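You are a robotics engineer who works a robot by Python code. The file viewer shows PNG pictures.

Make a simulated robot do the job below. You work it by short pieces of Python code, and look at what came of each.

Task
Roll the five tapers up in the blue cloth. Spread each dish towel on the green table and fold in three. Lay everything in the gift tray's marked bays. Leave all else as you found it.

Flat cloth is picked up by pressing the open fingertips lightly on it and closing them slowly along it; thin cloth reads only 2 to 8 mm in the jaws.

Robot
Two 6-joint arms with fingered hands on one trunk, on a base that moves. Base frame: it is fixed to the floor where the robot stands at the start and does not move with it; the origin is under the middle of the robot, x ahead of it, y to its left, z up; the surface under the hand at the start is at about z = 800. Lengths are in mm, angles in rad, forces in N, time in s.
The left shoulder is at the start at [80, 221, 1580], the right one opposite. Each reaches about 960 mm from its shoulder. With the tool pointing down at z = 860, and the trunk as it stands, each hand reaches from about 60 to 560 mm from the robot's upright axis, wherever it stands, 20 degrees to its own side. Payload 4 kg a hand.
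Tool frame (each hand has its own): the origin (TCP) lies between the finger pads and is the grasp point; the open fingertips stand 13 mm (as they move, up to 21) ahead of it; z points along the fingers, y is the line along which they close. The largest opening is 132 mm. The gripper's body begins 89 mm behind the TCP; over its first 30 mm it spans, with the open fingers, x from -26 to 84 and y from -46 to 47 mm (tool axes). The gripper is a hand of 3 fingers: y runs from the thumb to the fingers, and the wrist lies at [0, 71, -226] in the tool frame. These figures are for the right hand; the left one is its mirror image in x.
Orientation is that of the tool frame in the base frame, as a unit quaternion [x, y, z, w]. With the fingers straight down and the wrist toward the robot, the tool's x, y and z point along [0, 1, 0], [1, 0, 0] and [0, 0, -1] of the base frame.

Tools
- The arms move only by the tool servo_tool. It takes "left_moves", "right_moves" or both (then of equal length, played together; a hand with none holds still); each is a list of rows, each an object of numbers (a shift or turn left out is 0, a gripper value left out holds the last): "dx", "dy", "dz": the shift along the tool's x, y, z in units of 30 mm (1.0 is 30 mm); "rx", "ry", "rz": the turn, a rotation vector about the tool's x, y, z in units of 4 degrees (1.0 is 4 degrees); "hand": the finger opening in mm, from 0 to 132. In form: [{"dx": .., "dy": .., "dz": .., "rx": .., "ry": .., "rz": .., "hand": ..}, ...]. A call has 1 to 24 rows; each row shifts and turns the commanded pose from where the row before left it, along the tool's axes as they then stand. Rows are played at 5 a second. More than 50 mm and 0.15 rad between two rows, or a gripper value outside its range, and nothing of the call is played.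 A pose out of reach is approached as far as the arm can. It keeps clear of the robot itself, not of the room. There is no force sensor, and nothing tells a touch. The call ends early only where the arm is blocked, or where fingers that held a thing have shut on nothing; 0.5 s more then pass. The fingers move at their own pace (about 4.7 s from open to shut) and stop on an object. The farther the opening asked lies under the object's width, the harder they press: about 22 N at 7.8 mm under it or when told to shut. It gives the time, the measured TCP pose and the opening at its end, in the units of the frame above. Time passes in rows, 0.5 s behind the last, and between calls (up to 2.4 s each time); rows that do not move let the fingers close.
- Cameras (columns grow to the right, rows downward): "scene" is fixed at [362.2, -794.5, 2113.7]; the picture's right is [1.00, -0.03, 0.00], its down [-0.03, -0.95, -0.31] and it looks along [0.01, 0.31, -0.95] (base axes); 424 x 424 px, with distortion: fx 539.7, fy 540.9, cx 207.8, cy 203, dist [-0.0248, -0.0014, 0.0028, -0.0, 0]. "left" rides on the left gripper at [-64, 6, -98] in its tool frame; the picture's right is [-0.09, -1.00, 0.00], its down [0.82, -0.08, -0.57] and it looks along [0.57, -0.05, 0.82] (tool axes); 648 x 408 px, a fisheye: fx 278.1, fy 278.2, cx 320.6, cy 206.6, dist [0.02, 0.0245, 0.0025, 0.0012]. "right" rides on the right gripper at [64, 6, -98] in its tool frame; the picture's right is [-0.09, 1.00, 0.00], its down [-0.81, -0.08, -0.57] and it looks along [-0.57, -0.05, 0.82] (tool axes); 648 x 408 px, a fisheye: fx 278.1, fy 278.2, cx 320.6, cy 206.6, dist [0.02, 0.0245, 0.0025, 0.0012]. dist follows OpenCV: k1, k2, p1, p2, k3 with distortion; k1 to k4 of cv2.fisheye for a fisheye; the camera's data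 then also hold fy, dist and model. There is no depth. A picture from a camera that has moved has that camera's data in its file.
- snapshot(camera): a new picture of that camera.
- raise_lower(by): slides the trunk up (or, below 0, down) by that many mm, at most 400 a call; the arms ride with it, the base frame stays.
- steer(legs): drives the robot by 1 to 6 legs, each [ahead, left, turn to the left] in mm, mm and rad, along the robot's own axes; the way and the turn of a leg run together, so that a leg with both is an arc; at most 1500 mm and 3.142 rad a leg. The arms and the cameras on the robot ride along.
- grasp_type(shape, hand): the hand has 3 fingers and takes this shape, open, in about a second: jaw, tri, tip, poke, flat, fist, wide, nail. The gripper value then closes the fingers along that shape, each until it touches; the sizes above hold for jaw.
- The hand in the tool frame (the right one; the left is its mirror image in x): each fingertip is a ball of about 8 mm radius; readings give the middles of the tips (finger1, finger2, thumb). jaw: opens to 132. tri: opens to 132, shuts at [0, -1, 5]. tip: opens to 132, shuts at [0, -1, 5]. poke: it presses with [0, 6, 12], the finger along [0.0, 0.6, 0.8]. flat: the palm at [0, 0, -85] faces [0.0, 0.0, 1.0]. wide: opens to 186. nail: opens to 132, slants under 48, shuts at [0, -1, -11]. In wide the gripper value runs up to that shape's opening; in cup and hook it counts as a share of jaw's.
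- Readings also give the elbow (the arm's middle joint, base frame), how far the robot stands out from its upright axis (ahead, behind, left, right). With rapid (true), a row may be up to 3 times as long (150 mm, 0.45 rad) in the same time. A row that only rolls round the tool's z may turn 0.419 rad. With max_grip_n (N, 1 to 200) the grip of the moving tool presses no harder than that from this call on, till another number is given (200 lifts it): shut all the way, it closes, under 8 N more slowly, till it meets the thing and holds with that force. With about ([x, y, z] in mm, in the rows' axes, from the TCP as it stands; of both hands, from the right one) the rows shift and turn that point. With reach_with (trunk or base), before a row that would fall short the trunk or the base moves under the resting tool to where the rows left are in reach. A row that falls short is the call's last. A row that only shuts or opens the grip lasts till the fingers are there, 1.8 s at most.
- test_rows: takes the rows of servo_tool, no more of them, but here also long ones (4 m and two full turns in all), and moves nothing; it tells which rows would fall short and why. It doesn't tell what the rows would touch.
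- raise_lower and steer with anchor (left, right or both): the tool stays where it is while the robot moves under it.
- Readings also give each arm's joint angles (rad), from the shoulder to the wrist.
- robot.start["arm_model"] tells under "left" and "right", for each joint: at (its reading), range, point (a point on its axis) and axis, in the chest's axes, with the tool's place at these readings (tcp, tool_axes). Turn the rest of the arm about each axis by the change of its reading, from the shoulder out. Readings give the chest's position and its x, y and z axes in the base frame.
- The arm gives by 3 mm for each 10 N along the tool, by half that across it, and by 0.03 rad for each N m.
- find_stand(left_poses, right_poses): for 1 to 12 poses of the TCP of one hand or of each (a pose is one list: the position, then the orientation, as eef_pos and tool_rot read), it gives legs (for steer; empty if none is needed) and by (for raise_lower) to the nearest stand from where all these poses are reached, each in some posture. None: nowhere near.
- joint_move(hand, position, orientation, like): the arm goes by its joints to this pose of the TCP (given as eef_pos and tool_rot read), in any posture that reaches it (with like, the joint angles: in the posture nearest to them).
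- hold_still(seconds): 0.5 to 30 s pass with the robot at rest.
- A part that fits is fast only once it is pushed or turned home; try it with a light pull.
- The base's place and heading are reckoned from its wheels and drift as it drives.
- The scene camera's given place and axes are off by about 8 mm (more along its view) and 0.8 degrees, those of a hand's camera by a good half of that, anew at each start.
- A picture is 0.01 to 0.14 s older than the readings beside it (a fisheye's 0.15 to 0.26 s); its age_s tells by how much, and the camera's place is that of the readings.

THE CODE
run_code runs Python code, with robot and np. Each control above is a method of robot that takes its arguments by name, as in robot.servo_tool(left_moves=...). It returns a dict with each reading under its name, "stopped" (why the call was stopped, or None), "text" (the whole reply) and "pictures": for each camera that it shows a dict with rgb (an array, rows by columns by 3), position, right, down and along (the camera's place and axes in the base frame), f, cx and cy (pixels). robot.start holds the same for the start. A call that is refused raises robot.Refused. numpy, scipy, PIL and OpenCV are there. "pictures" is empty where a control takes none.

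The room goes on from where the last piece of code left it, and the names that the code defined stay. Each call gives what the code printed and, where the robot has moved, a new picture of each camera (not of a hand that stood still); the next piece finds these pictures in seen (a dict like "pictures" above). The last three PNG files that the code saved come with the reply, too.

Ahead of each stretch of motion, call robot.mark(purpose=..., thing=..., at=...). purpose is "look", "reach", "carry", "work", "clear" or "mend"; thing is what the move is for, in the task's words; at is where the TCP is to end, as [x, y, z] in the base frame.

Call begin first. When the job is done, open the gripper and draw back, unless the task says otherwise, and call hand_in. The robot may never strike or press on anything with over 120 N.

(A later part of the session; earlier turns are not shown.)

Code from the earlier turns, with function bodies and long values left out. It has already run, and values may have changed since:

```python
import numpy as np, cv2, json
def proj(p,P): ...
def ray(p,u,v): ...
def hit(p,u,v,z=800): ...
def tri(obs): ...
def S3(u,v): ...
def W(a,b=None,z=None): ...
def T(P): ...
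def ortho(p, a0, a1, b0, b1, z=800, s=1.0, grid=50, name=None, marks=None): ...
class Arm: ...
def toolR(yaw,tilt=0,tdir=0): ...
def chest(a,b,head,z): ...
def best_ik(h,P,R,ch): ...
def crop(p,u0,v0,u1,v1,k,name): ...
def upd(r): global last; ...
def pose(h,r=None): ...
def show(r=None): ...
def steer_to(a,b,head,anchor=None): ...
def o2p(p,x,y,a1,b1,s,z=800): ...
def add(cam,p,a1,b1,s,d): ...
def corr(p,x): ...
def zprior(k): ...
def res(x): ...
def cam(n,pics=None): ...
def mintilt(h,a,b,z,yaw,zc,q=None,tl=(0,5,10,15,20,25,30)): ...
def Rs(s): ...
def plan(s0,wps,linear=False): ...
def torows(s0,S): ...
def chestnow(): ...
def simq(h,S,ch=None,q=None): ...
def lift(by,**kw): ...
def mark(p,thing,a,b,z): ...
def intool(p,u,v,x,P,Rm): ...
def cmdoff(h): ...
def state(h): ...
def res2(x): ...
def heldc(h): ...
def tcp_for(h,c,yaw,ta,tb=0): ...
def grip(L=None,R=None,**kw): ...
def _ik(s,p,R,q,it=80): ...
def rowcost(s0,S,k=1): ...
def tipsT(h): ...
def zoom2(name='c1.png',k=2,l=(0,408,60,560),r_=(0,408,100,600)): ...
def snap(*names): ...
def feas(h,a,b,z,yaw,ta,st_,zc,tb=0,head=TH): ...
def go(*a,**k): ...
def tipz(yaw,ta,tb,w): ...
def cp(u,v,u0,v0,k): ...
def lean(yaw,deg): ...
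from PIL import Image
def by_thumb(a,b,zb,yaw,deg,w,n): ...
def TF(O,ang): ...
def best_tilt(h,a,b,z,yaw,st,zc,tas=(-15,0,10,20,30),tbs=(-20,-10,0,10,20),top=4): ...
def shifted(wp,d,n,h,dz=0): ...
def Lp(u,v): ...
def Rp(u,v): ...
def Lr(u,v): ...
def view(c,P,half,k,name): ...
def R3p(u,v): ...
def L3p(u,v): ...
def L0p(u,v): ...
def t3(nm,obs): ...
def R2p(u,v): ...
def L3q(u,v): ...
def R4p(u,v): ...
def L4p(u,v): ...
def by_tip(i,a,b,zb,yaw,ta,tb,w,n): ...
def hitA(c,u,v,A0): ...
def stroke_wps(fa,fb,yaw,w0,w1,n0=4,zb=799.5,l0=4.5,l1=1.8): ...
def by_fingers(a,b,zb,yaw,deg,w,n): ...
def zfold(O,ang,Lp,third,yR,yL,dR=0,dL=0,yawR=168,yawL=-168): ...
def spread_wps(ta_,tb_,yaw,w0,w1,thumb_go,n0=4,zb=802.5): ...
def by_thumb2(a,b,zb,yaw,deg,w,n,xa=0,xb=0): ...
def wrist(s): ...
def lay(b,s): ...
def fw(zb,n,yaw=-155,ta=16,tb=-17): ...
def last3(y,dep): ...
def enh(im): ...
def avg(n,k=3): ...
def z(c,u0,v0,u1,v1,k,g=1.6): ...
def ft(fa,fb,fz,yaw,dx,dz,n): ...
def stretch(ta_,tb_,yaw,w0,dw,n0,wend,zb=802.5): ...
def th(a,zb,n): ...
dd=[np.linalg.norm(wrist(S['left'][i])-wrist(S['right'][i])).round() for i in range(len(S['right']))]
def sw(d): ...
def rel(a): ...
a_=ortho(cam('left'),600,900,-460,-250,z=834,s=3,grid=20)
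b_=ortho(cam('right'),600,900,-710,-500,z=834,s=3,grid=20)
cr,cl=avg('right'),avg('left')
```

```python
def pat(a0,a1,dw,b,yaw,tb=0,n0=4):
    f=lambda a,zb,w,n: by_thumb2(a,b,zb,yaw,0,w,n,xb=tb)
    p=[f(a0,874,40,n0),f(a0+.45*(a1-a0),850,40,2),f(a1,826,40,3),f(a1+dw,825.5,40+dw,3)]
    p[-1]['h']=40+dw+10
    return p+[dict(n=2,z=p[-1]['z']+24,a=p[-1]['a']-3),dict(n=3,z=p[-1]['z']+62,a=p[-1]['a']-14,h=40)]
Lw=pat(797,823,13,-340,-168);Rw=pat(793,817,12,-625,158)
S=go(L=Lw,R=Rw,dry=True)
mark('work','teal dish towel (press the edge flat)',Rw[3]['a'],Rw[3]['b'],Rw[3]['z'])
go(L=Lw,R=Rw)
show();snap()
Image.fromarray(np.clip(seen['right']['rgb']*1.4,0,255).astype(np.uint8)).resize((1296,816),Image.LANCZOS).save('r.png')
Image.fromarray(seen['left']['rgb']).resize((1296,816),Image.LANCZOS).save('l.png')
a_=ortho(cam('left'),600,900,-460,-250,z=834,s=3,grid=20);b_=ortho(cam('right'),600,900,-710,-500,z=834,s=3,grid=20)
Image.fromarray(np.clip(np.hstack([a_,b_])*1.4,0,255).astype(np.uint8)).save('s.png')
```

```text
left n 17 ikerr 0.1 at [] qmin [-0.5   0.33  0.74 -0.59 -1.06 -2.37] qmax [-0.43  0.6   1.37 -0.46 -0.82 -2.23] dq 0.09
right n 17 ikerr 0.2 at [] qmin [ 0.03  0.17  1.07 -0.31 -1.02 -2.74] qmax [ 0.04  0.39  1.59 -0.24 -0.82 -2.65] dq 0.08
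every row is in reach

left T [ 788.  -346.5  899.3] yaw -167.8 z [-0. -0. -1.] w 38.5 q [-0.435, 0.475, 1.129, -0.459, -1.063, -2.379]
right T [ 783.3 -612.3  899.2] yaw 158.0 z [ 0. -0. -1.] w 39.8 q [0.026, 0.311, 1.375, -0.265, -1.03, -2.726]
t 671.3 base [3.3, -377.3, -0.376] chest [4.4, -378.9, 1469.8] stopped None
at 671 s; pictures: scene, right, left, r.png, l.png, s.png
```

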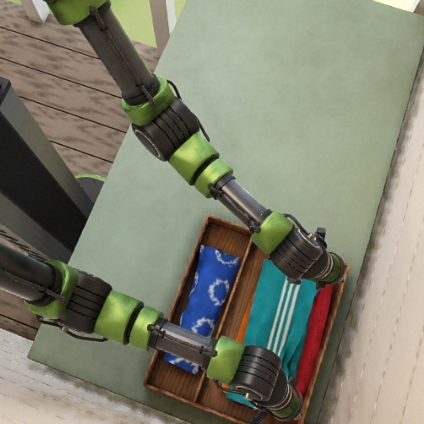

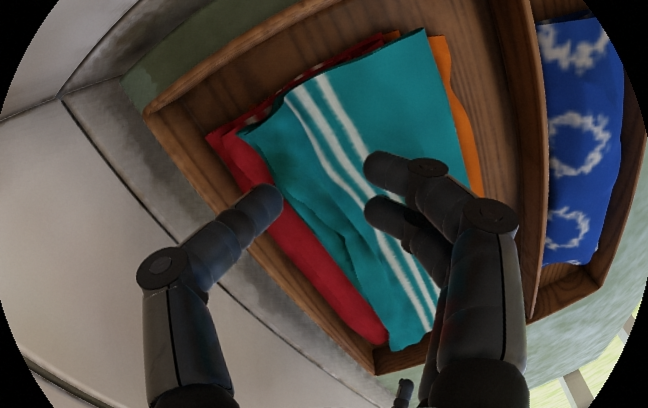

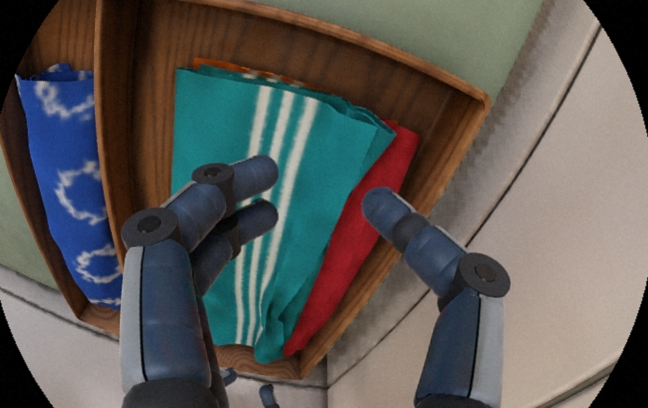

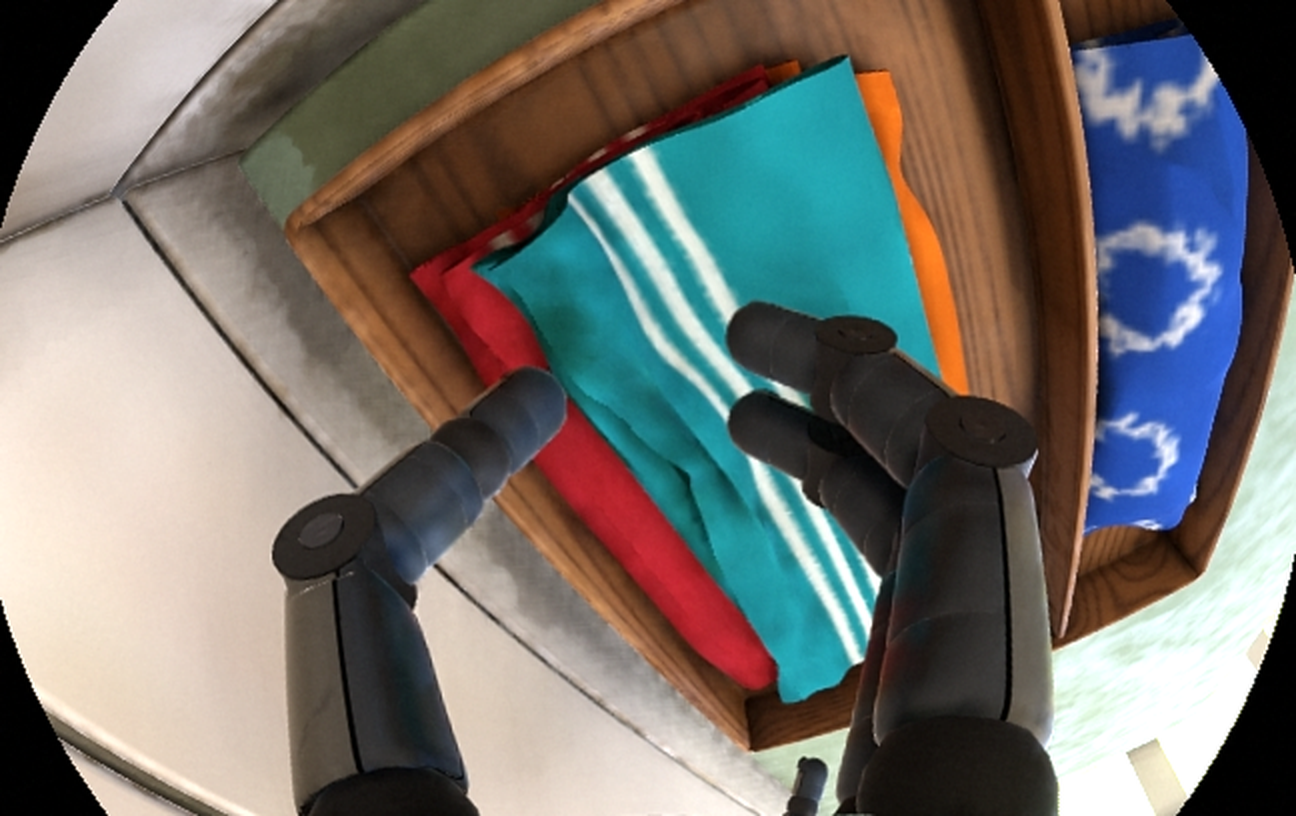

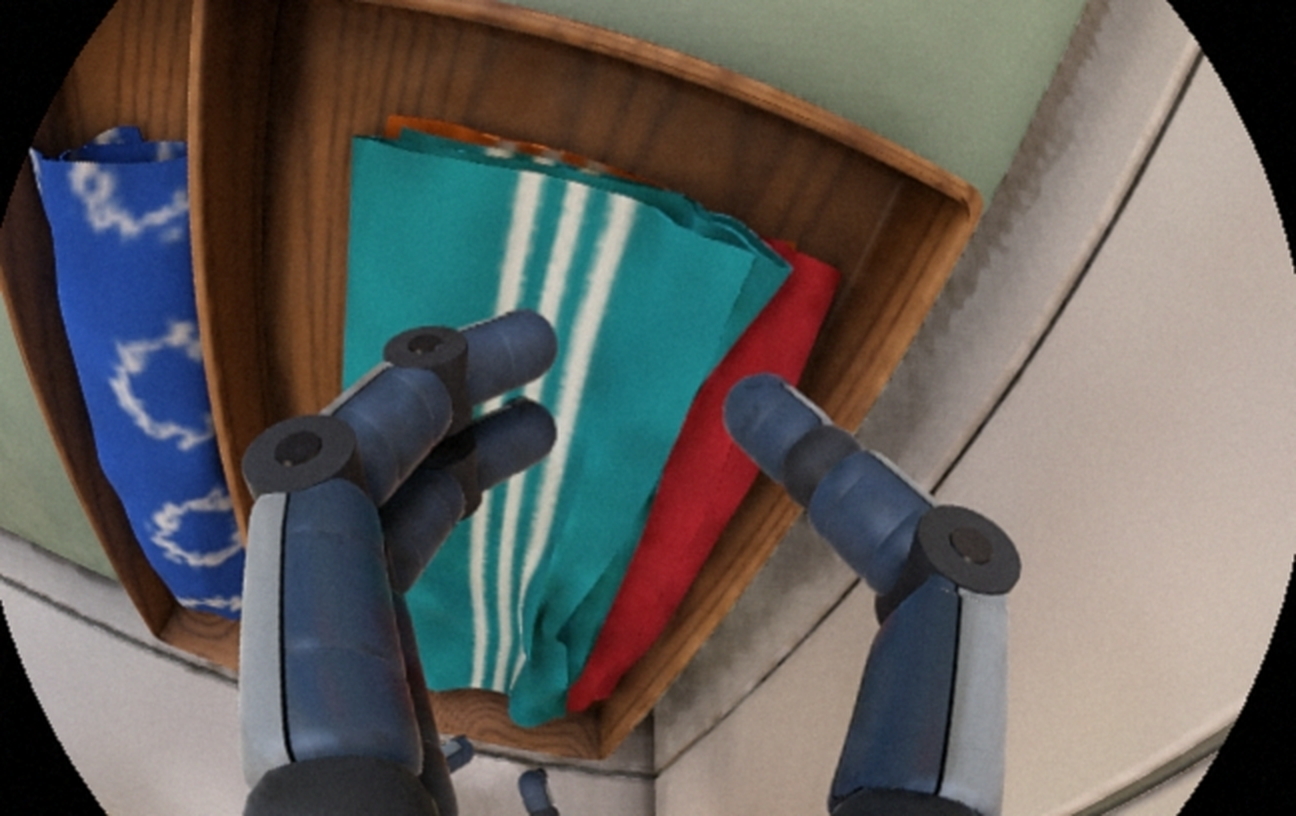

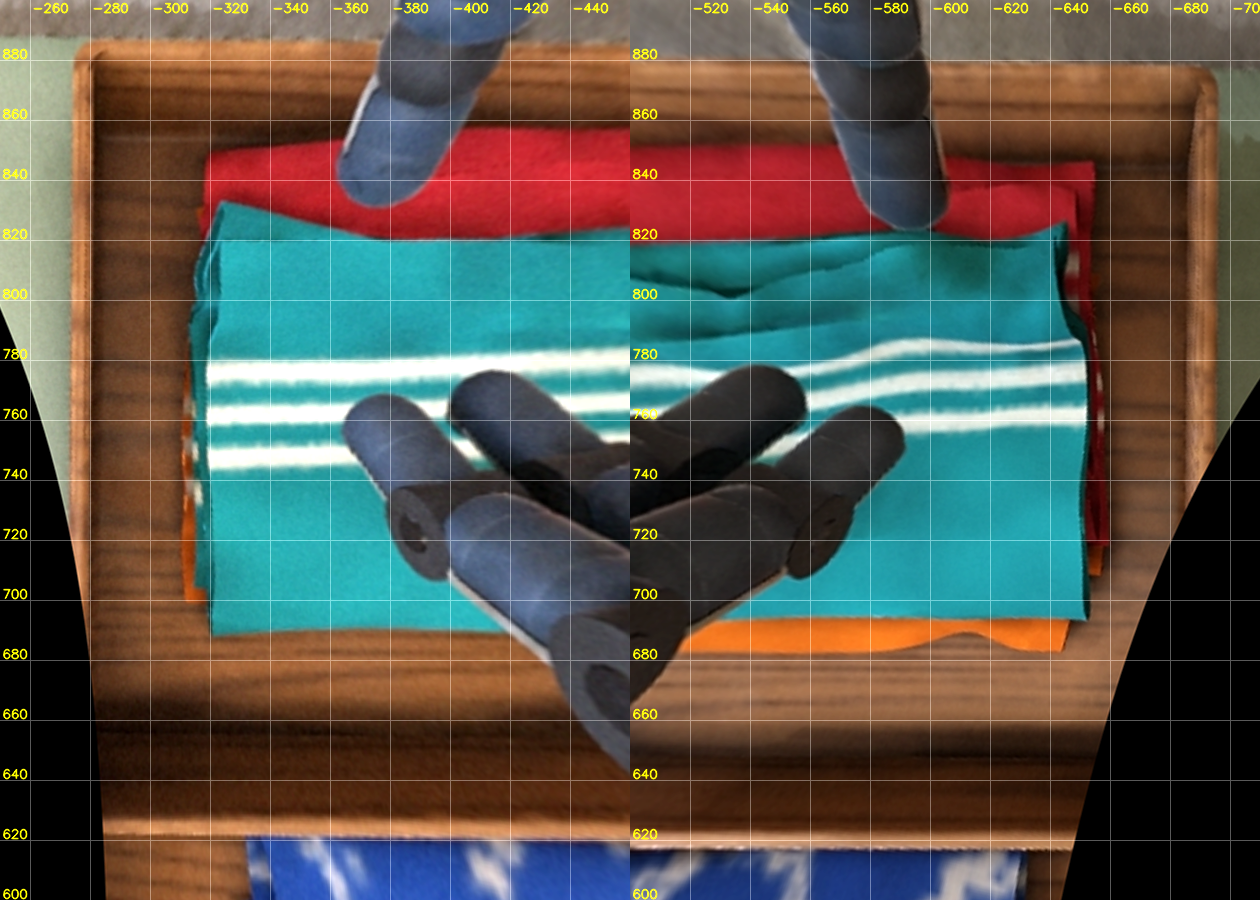

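```python
cl0,cr0=cl,cr
cr,cl,cs=avg('right'),avg('left'),avg('scene',4)
h=lambda c,u,v:(c,u/2,v/2)
t3('L inner stripe end',[h(cl0,511,130),h(cl,531,171)])
t3('L outer stripe end',[h(cl0,596,143),h(cl,626,197)])
t3('L near corner',[h(cl0,331,115),h(cl,353,136)])
t3('L red far corner',[h(cl0,781,197),h(cl,840,270)])
t3('L orange near corner',[h(cl0,365,92),h(cl,391,116)])
t3('R inner stripe end',[h(cr0,683,120),h(cr,640,149)])
t3('R near corner',[h(cr0,877,51),h(cr,848,56)])
t3('R red far corner',[h(cr0,489,202),h(cr,412,273)])
t3('R orange near corner',[h(cr0,921,67),h(cr,889,72)])
t3('mid notch',[h(cr,690,478),h(cl,557,638)])
t3('L tip',[h(cl,794,268),h(cr,784,700)])
Image.fromarray(z(cr,220,100,420,370,4.5,1.9)).save('r.png')
Image.fromarray(z(cl,220,90,420,380,4.2,1.5)).save('l.png')
Image.fromarray(z(cs,230,265,345,424,7,1.3)).save('s.png')
```

```text
L inner stripe end [ 744.7 -322.9  818.8] [np.float64(0.1), np.float64(0.2)]
L outer stripe end [ 776.6 -322.4  819.3] [np.float64(0.3), np.float64(0.3)]
L near corner [ 677.  -326.4  810.5] [np.float64(0.1), np.float64(0.1)]
L red far corner [ 852.3 -322.1  828.7] [np.float64(2.7), np.float64(3.3)]
L orange near corner [ 687.9 -317.8  804.3] [np.float64(0.2), np.float64(0.2)]
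R inner stripe end [ 761.3 -649.5  822.1] [np.float64(1.2), np.float64(1.3)]
R near corner [ 689.5 -650.   823.6] [np.float64(1.2), np.float64(1.3)]
R red far corner [ 863.  -649.9  801.4] [np.float64(0.7), np.float64(0.8)]
R orange near corner [ 674.9 -639.2  815. ] [np.float64(1.0), np.float64(1.1)]
mid notch [ 801.1 -538.2  842.7] [np.float64(3.9), np.float64(2.9)]
L tip [ 827.8 -321.8  839.7] [np.float64(5.5), np.float64(2.5)]
at 671 s; pictures: r.png, l.png, s.png
```

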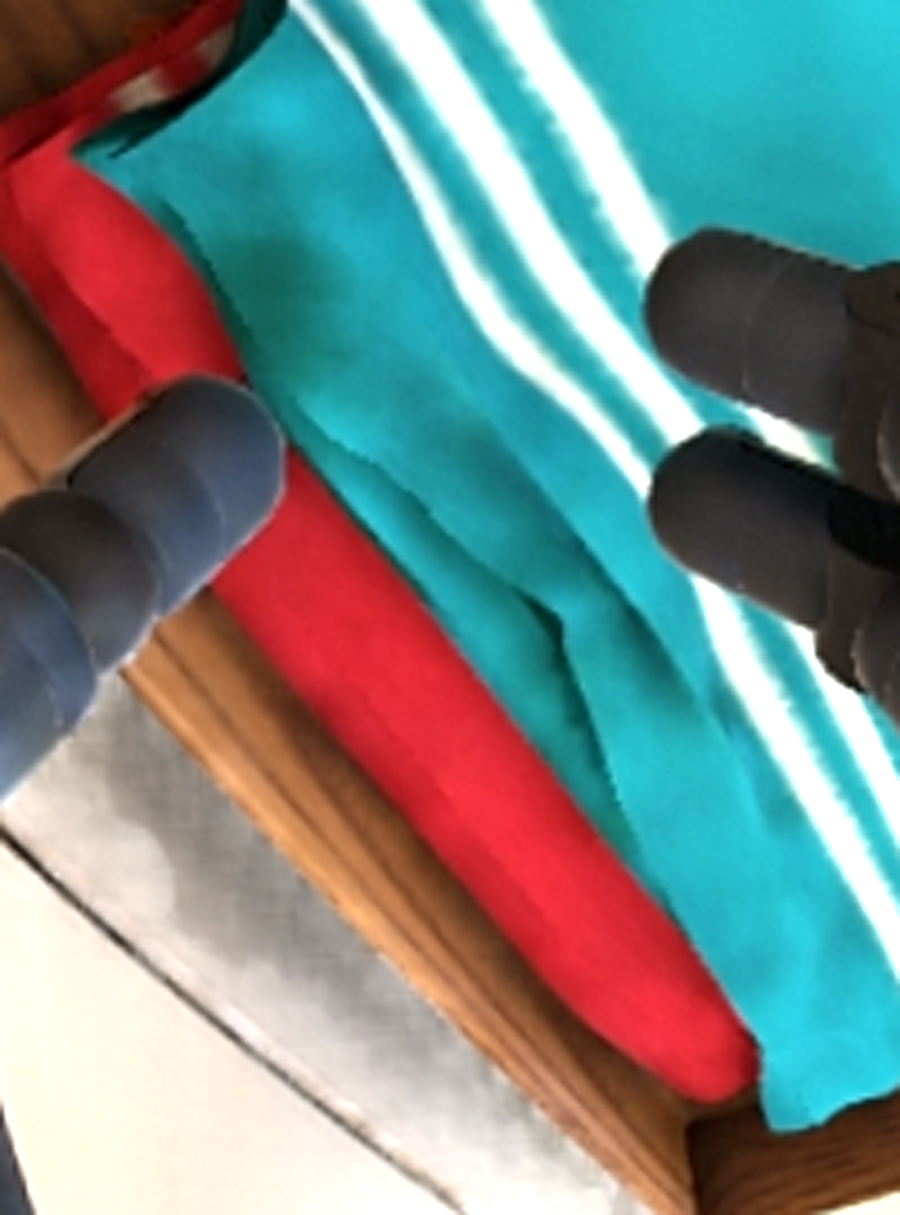

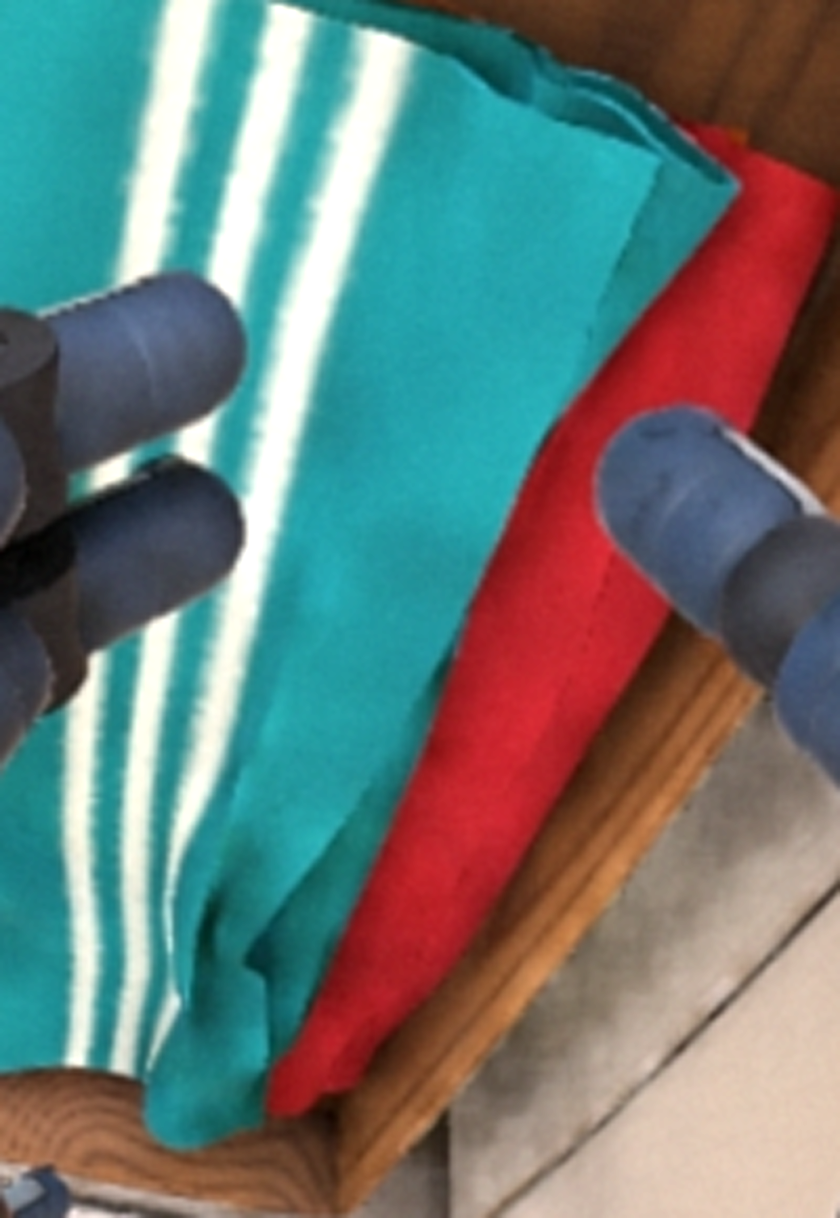

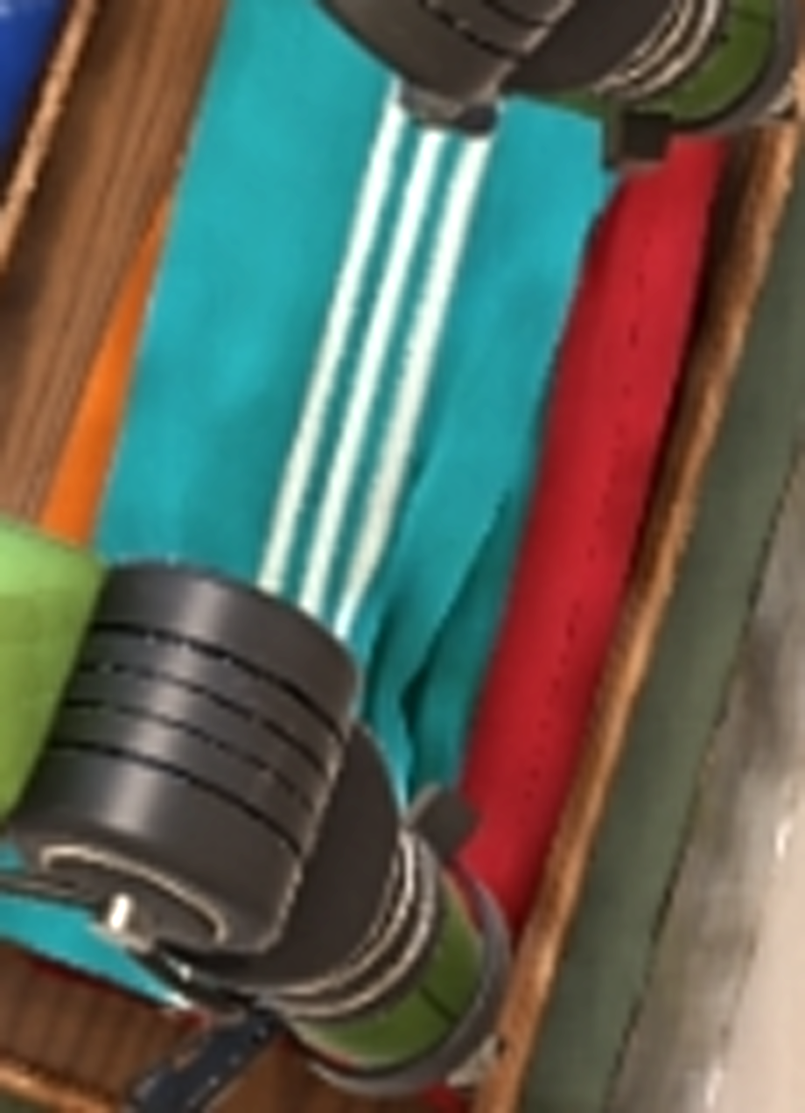

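```python
P,R=pose('right')
def tool_pt(c,u,v,x=0):
    o=np.array(c['position']);d=ray(c,u,v);ol=R.T@(o-P);dl=R.T@d;t=(x-ol[0])/dl[0];return (ol+t*dl).round(1)
for nm,u,v in[('tip',530,402),('tip outer',505,372),('joint',476,452),('joint outer',432,440),('mid outer',385,480),('knuckle',322,535),('knuckle outer',275,545)]:
    print(nm,tool_pt(cr,u/2,v/2,0),tool_pt(cr,u/2,v/2,7))
t3('rim far-left inner',[h(cl0,880,122),h(cl,970,204)])
t3('rim far-right inner',[h(cr0,397,160),h(cr,298,228)])
t3('rim far-left x',[h(cl,970,204),h(cr,753,741)])
t3('rim far-right x',[h(cr,298,228),h(cl,600,750)])
t3('floor far-left',[h(cl0,822,108),h(cl,908,176)])
```

```text
tip [  0.  -23.9   4.1] [  7.  -20.7  -6.9]
tip outer [  0.  -33.1  19.5] [  7. -29.   7.]
joint [  0.  -33.1 -13.4] [  7.  -28.9 -22.6]
joint outer [  0.  -45.   -7.8] [  7.  -39.6 -17.6]
mid outer [  0.  -52.1 -20.8] [  7.  -46.  -29.2]
knuckle [  0.  -60.8 -36.6] [  7.  -53.8 -43.4]
knuckle outer [  0.  -71.5 -39.4] [  7.  -63.4 -45.8]
rim far-left inner [ 874.1 -280.5  844.6] [np.float64(0.2), np.float64(0.3)]
rim far-right inner [ 864.  -688.   842.7] [np.float64(1.7), np.float64(2.0)]
rim far-left x [ 865.5 -280.3  848.2] [np.float64(8.5), np.float64(3.5)]
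rim far-right x [ 865.  -689.1  844.5] [np.float64(1.9), np.float64(0.8)]
floor far-left [ 868.3 -282.6  810.4] [np.float64(1.0), np.float64(1.2)]
at 671 s; pictures: none, as the robot has not moved
```

```python
def pat(path,dw,b,yaw,tb=0,n0=4,zb=815):
    f=lambda a,zb,w,n: by_thumb2(a,b,zb,yaw,0,w,n,xb=tb)
    p=[f(path[0],862,40,n0),f(path[1],836,40,2),f(path[2],zb,40,3),f(path[2]+dw,zb,40+dw,4)]
    p[-1]['h']=40+dw+8
    return p+[dict(n=2,z=p[-1]['z']+24,a=p[-1]['a']-6),dict(n=3,z=p[-1]['z']+70,a=p[-1]['a']-14,h=40)]
Lw=pat((805,810,815),19,-343,-170);Rw=pat((820,812,811),22,-540,162)
S=go(L=Lw,R=Rw,dry=True)
dd=[np.linalg.norm(wrist(S['left'][i])-wrist(S['right'][i])).round() for i in range(len(S['right']))];print(min(dd));assert min(dd)>150
mark('work','teal dish towel (press the edge flat)',Rw[3]['a'],Rw[3]['b'],Rw[3]['z'])
go(L=Lw,R=Rw)
show();snap()
Image.fromarray(np.clip(seen['right']['rgb']*1.4,0,255).astype(np.uint8)).resize((1296,816),Image.LANCZOS).save('r.png')
Image.fromarray(seen['left']['rgb']).resize((1296,816),Image.LANCZOS).save('l.png')
a_=ortho(cam('left'),600,900,-460,-250,z=824,s=3,grid=20);b_=ortho(cam('right'),600,900,-690,-460,z=824,s=3,grid=20)
Image.fromarray(np.clip(np.hstack([a_,b_])*1.4,0,255).astype(np.uint8)).save('s.png')
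```

```text
left n 18 ikerr 0.1 at [] qmin [-0.44  0.46  0.72 -0.55 -1.05 -2.41] qmax [-0.43  0.59  1.12 -0.45 -0.78 -2.25] dq 0.1
right n 18 ikerr 0.2 at [] qmin [-0.13  0.32  1.03 -0.38 -1.04 -2.7 ] qmax [-0.    0.4   1.34 -0.28 -0.82 -2.53] dq 0.08
every row is in reach

144.0
Traceback (most recent call last):
  File "code242", line 8, in <module>
    dd=[np.linalg.norm(wrist(S['left'][i])-wrist(S['right'][i])).round() for i in range(len(S['right']))];print(min(dd));assert min(dd)>150
                                                                                                                                ^^^^^^^^^^^
AssertionError
at 671 s; pictures: scene
```

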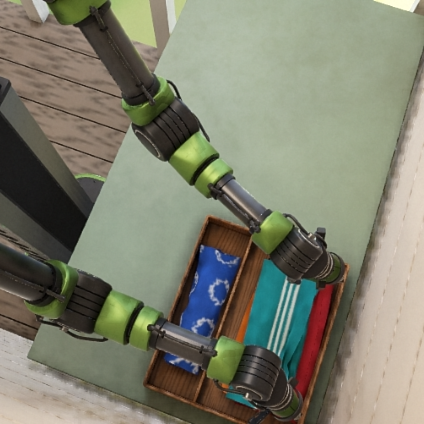

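```python
Lw=pat((805,810,815),19,-343,-173,tb=-2);Rw=pat((820,812,811),22,-542,167,tb=3)
S=go(L=Lw,R=Rw,dry=True)
dd=[np.linalg.norm(wrist(S['left'][i])-wrist(S['right'][i])).round() for i in range(len(S['right']))];print(min(dd));assert min(dd)>150
mark('work','teal dish towel (press the edge flat)',Rw[3]['a'],Rw[3]['b'],Rw[3]['z'])
go(L=Lw,R=Rw)
show();snap()
Image.fromarray(np.clip(seen['right']['rgb']*1.4,0,255).astype(np.uint8)).resize((1296,816),Image.LANCZOS).save('r.png')
Image.fromarray(seen['left']['rgb']).resize((1296,816),Image.LANCZOS).save('l.png')
a_=ortho(cam('left'),600,900,-460,-250,z=824,s=3,grid=20);b_=ortho(cam('right'),600,900,-690,-460,z=824,s=3,grid=20)
Image.fromarray(np.clip(np.hstack([a_,b_])*1.4,0,255).astype(np.uint8)).save('s.png')
```

```text
left n 18 ikerr 0.1 at [] qmin [-0.43  0.44  0.78 -0.46 -1.04 -2.48] qmax [-0.41  0.55  1.16 -0.37 -0.75 -2.35] dq 0.1
right n 18 ikerr 0.2 at [] qmin [-0.08  0.31  1.06 -0.25 -1.01 -2.77] qmax [ 0.01  0.38  1.37 -0.18 -0.78 -2.71] dq 0.08
every row is in reach

181.0
left T [ 783.4 -346.6  896.9] yaw -172.6 z [-0.   -0.03 -1.  ] w 39.8 q [-0.417, 0.44, 1.176, -0.374, -1.019, -2.485]
right T [ 781.1 -533.5  897.4] yaw 166.8 z [-0.    0.05 -1.  ] w 39.8 q [-0.086, 0.304, 1.384, -0.187, -1.023, -2.765]
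t 675.6 base [3.3, -377.3, -0.376] chest [4.3, -378.5, 1469.8] stopped None
at 676 s; pictures: scene, right, left, r.png, l.png, s.png
```

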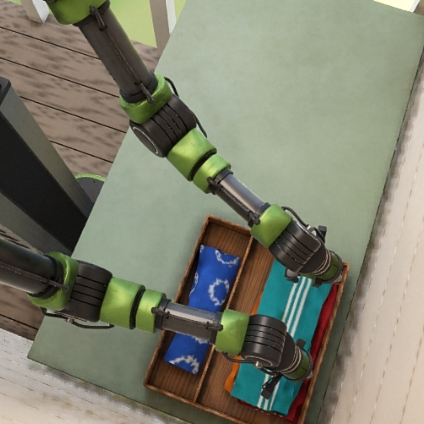

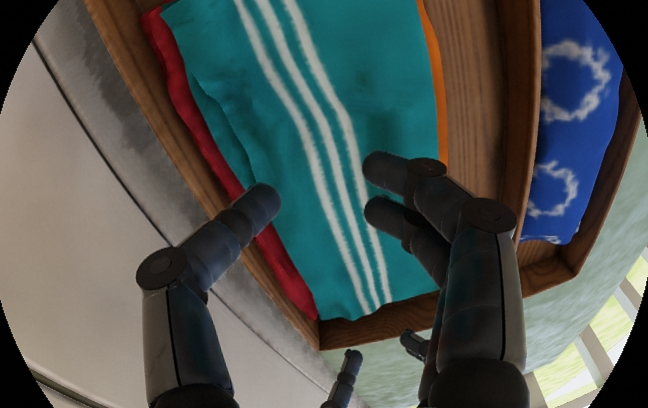

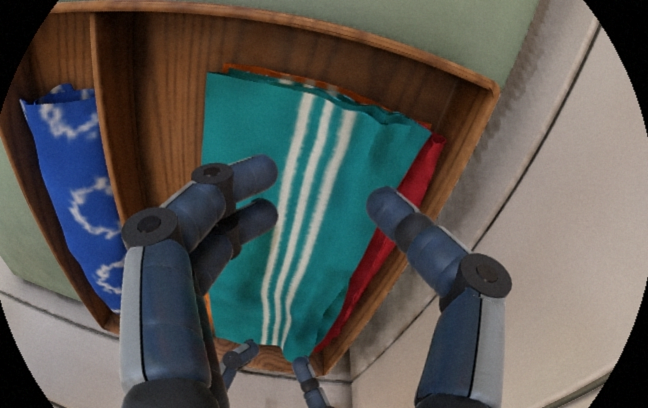

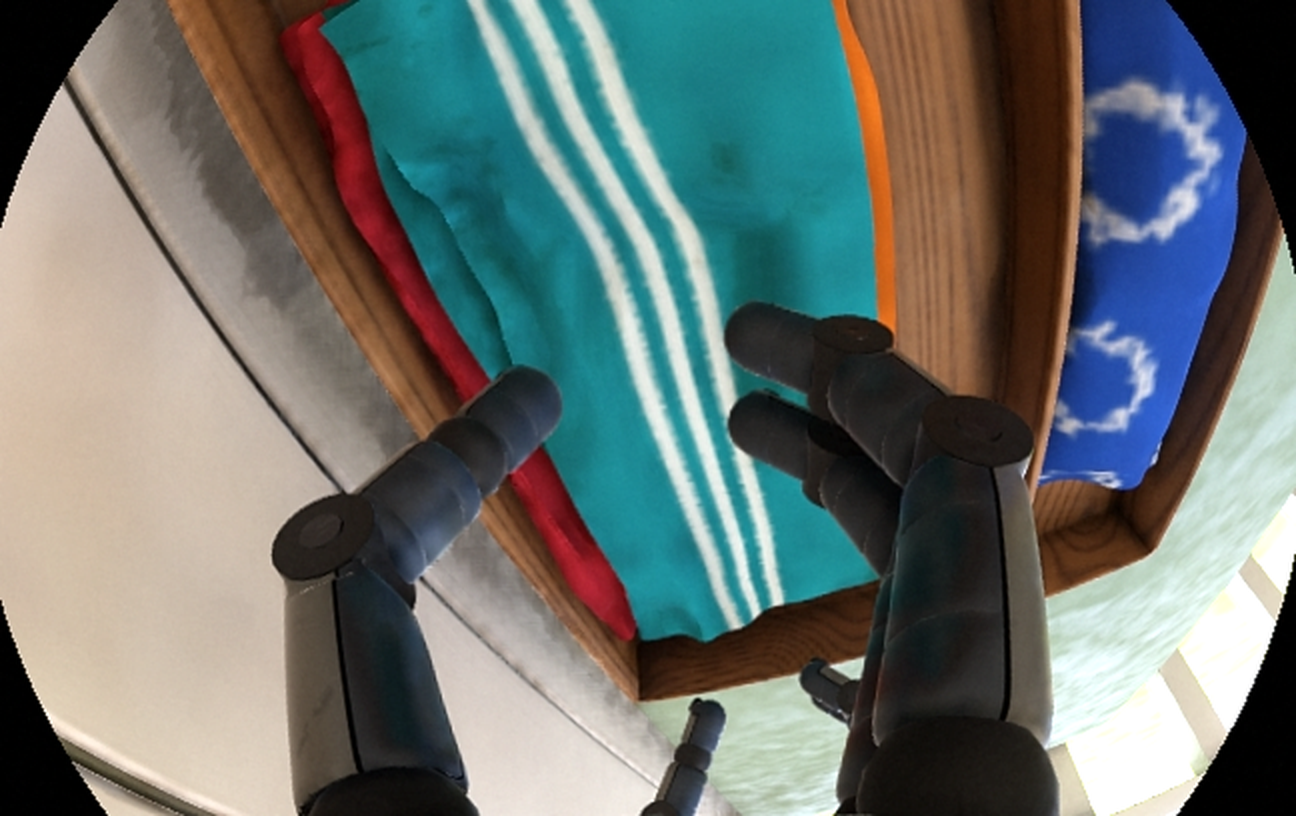

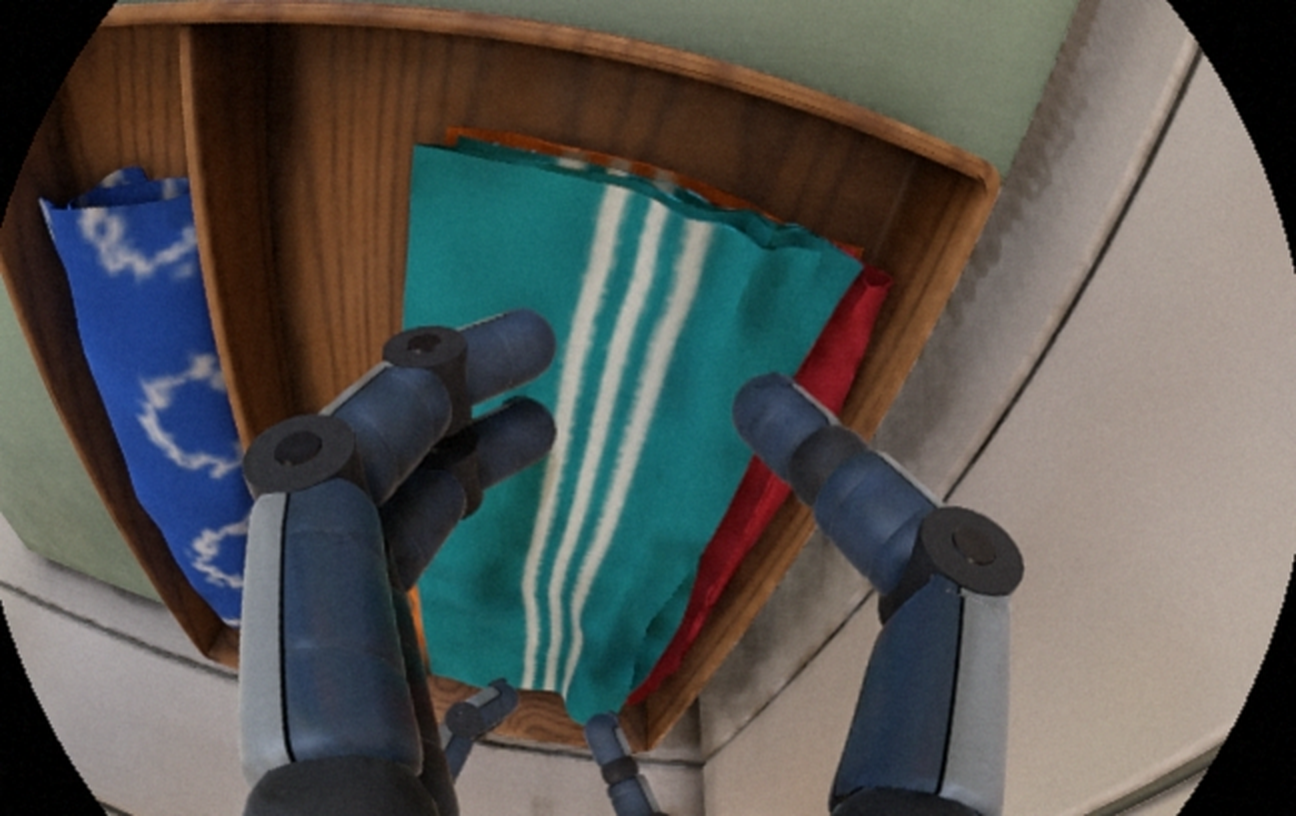

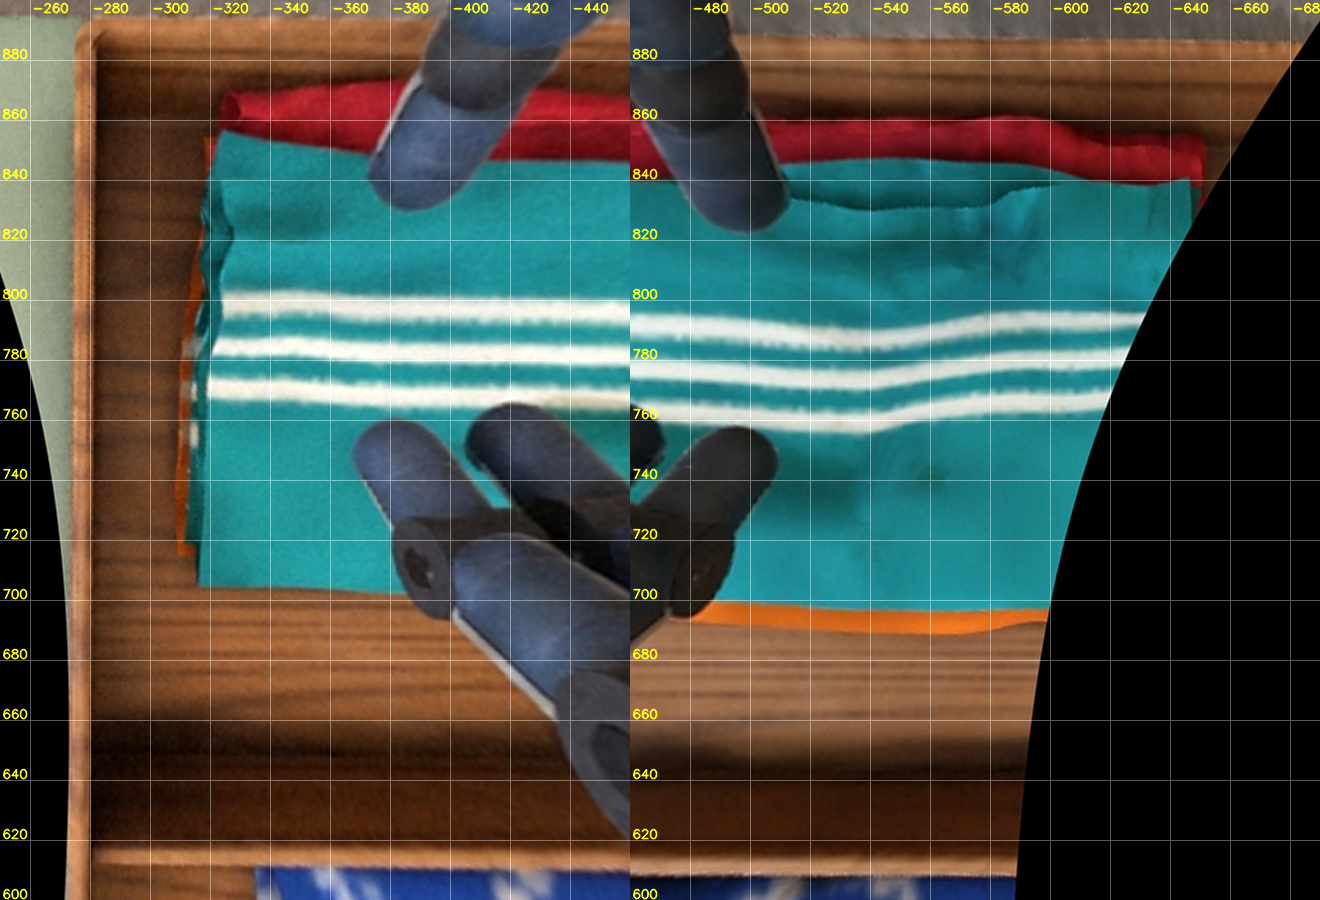

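```python
def back(b,yaw,d):
    f=lambda a,zb,n: by_fingers(a,b,zb,yaw,-18,40,n)
    return [f(742,850,5),f(742,815,3),f(742-d,815,5),f(742-d,845,2),dict(n=4,a=735,z=935,ta=10)]
Lw=back(-385,-175,21);Rw=back(-582,170,14)
S=go(L=Lw,R=Rw,dry=True)
dd=[np.linalg.norm(wrist(S['left'][i])-wrist(S['right'][i])).round() for i in range(len(S['right']))];print(min(dd));assert min(dd)>150
mark('mend','stack of dish towels',Rw[2]['a'],Rw[2]['b'],Rw[2]['z'])
go(L=Lw,R=Rw)
show();snap()
Image.fromarray(np.clip(seen['right']['rgb']*1.4,0,255).astype(np.uint8)).resize((1296,816),Image.LANCZOS).save('r.png')
Image.fromarray(seen['left']['rgb']).resize((1296,816),Image.LANCZOS).save('l.png')
a_=ortho(cam('left'),600,900,-460,-250,z=824,s=3,grid=20);b_=ortho(cam('right'),600,900,-690,-460,z=824,s=3,grid=20)
Image.fromarray(np.clip(np.hstack([a_,b_])*1.4,0,255).astype(np.uint8)).save('s.png')
```

```text
left n 19 ikerr 0.1 at [] qmin [-0.6   0.26  1.05 -0.92 -1.08 -2.44] qmax [-0.44  0.42  1.46 -0.43 -0.72 -1.97] dq 0.12
right n 19 ikerr 0.2 at [] qmin [-0.07  0.05  1.37 -0.35 -0.96 -2.92] qmax [-0.02  0.27  1.73 -0.2  -0.49 -2.73] dq 0.12
every row is in reach

167.0
left T [ 734.8 -382.9  935.4] yaw -175.6 z [ 0.18  0.03 -0.98] w 40.3 q [-0.579, 0.278, 1.48, -0.578, -1.073, -2.389]
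right T [ 735.4 -586.5  935.3] yaw 170.2 z [ 0.17 -0.05 -0.98] w 40.0 q [-0.024, 0.073, 1.744, -0.204, -0.958, -2.915]
t 680.0 base [3.3, -377.3, -0.376] chest [3.4, -378.4, 1469.8] stopped None
at 680 s; pictures: scene, right, left, r.png, l.png, s.png
```

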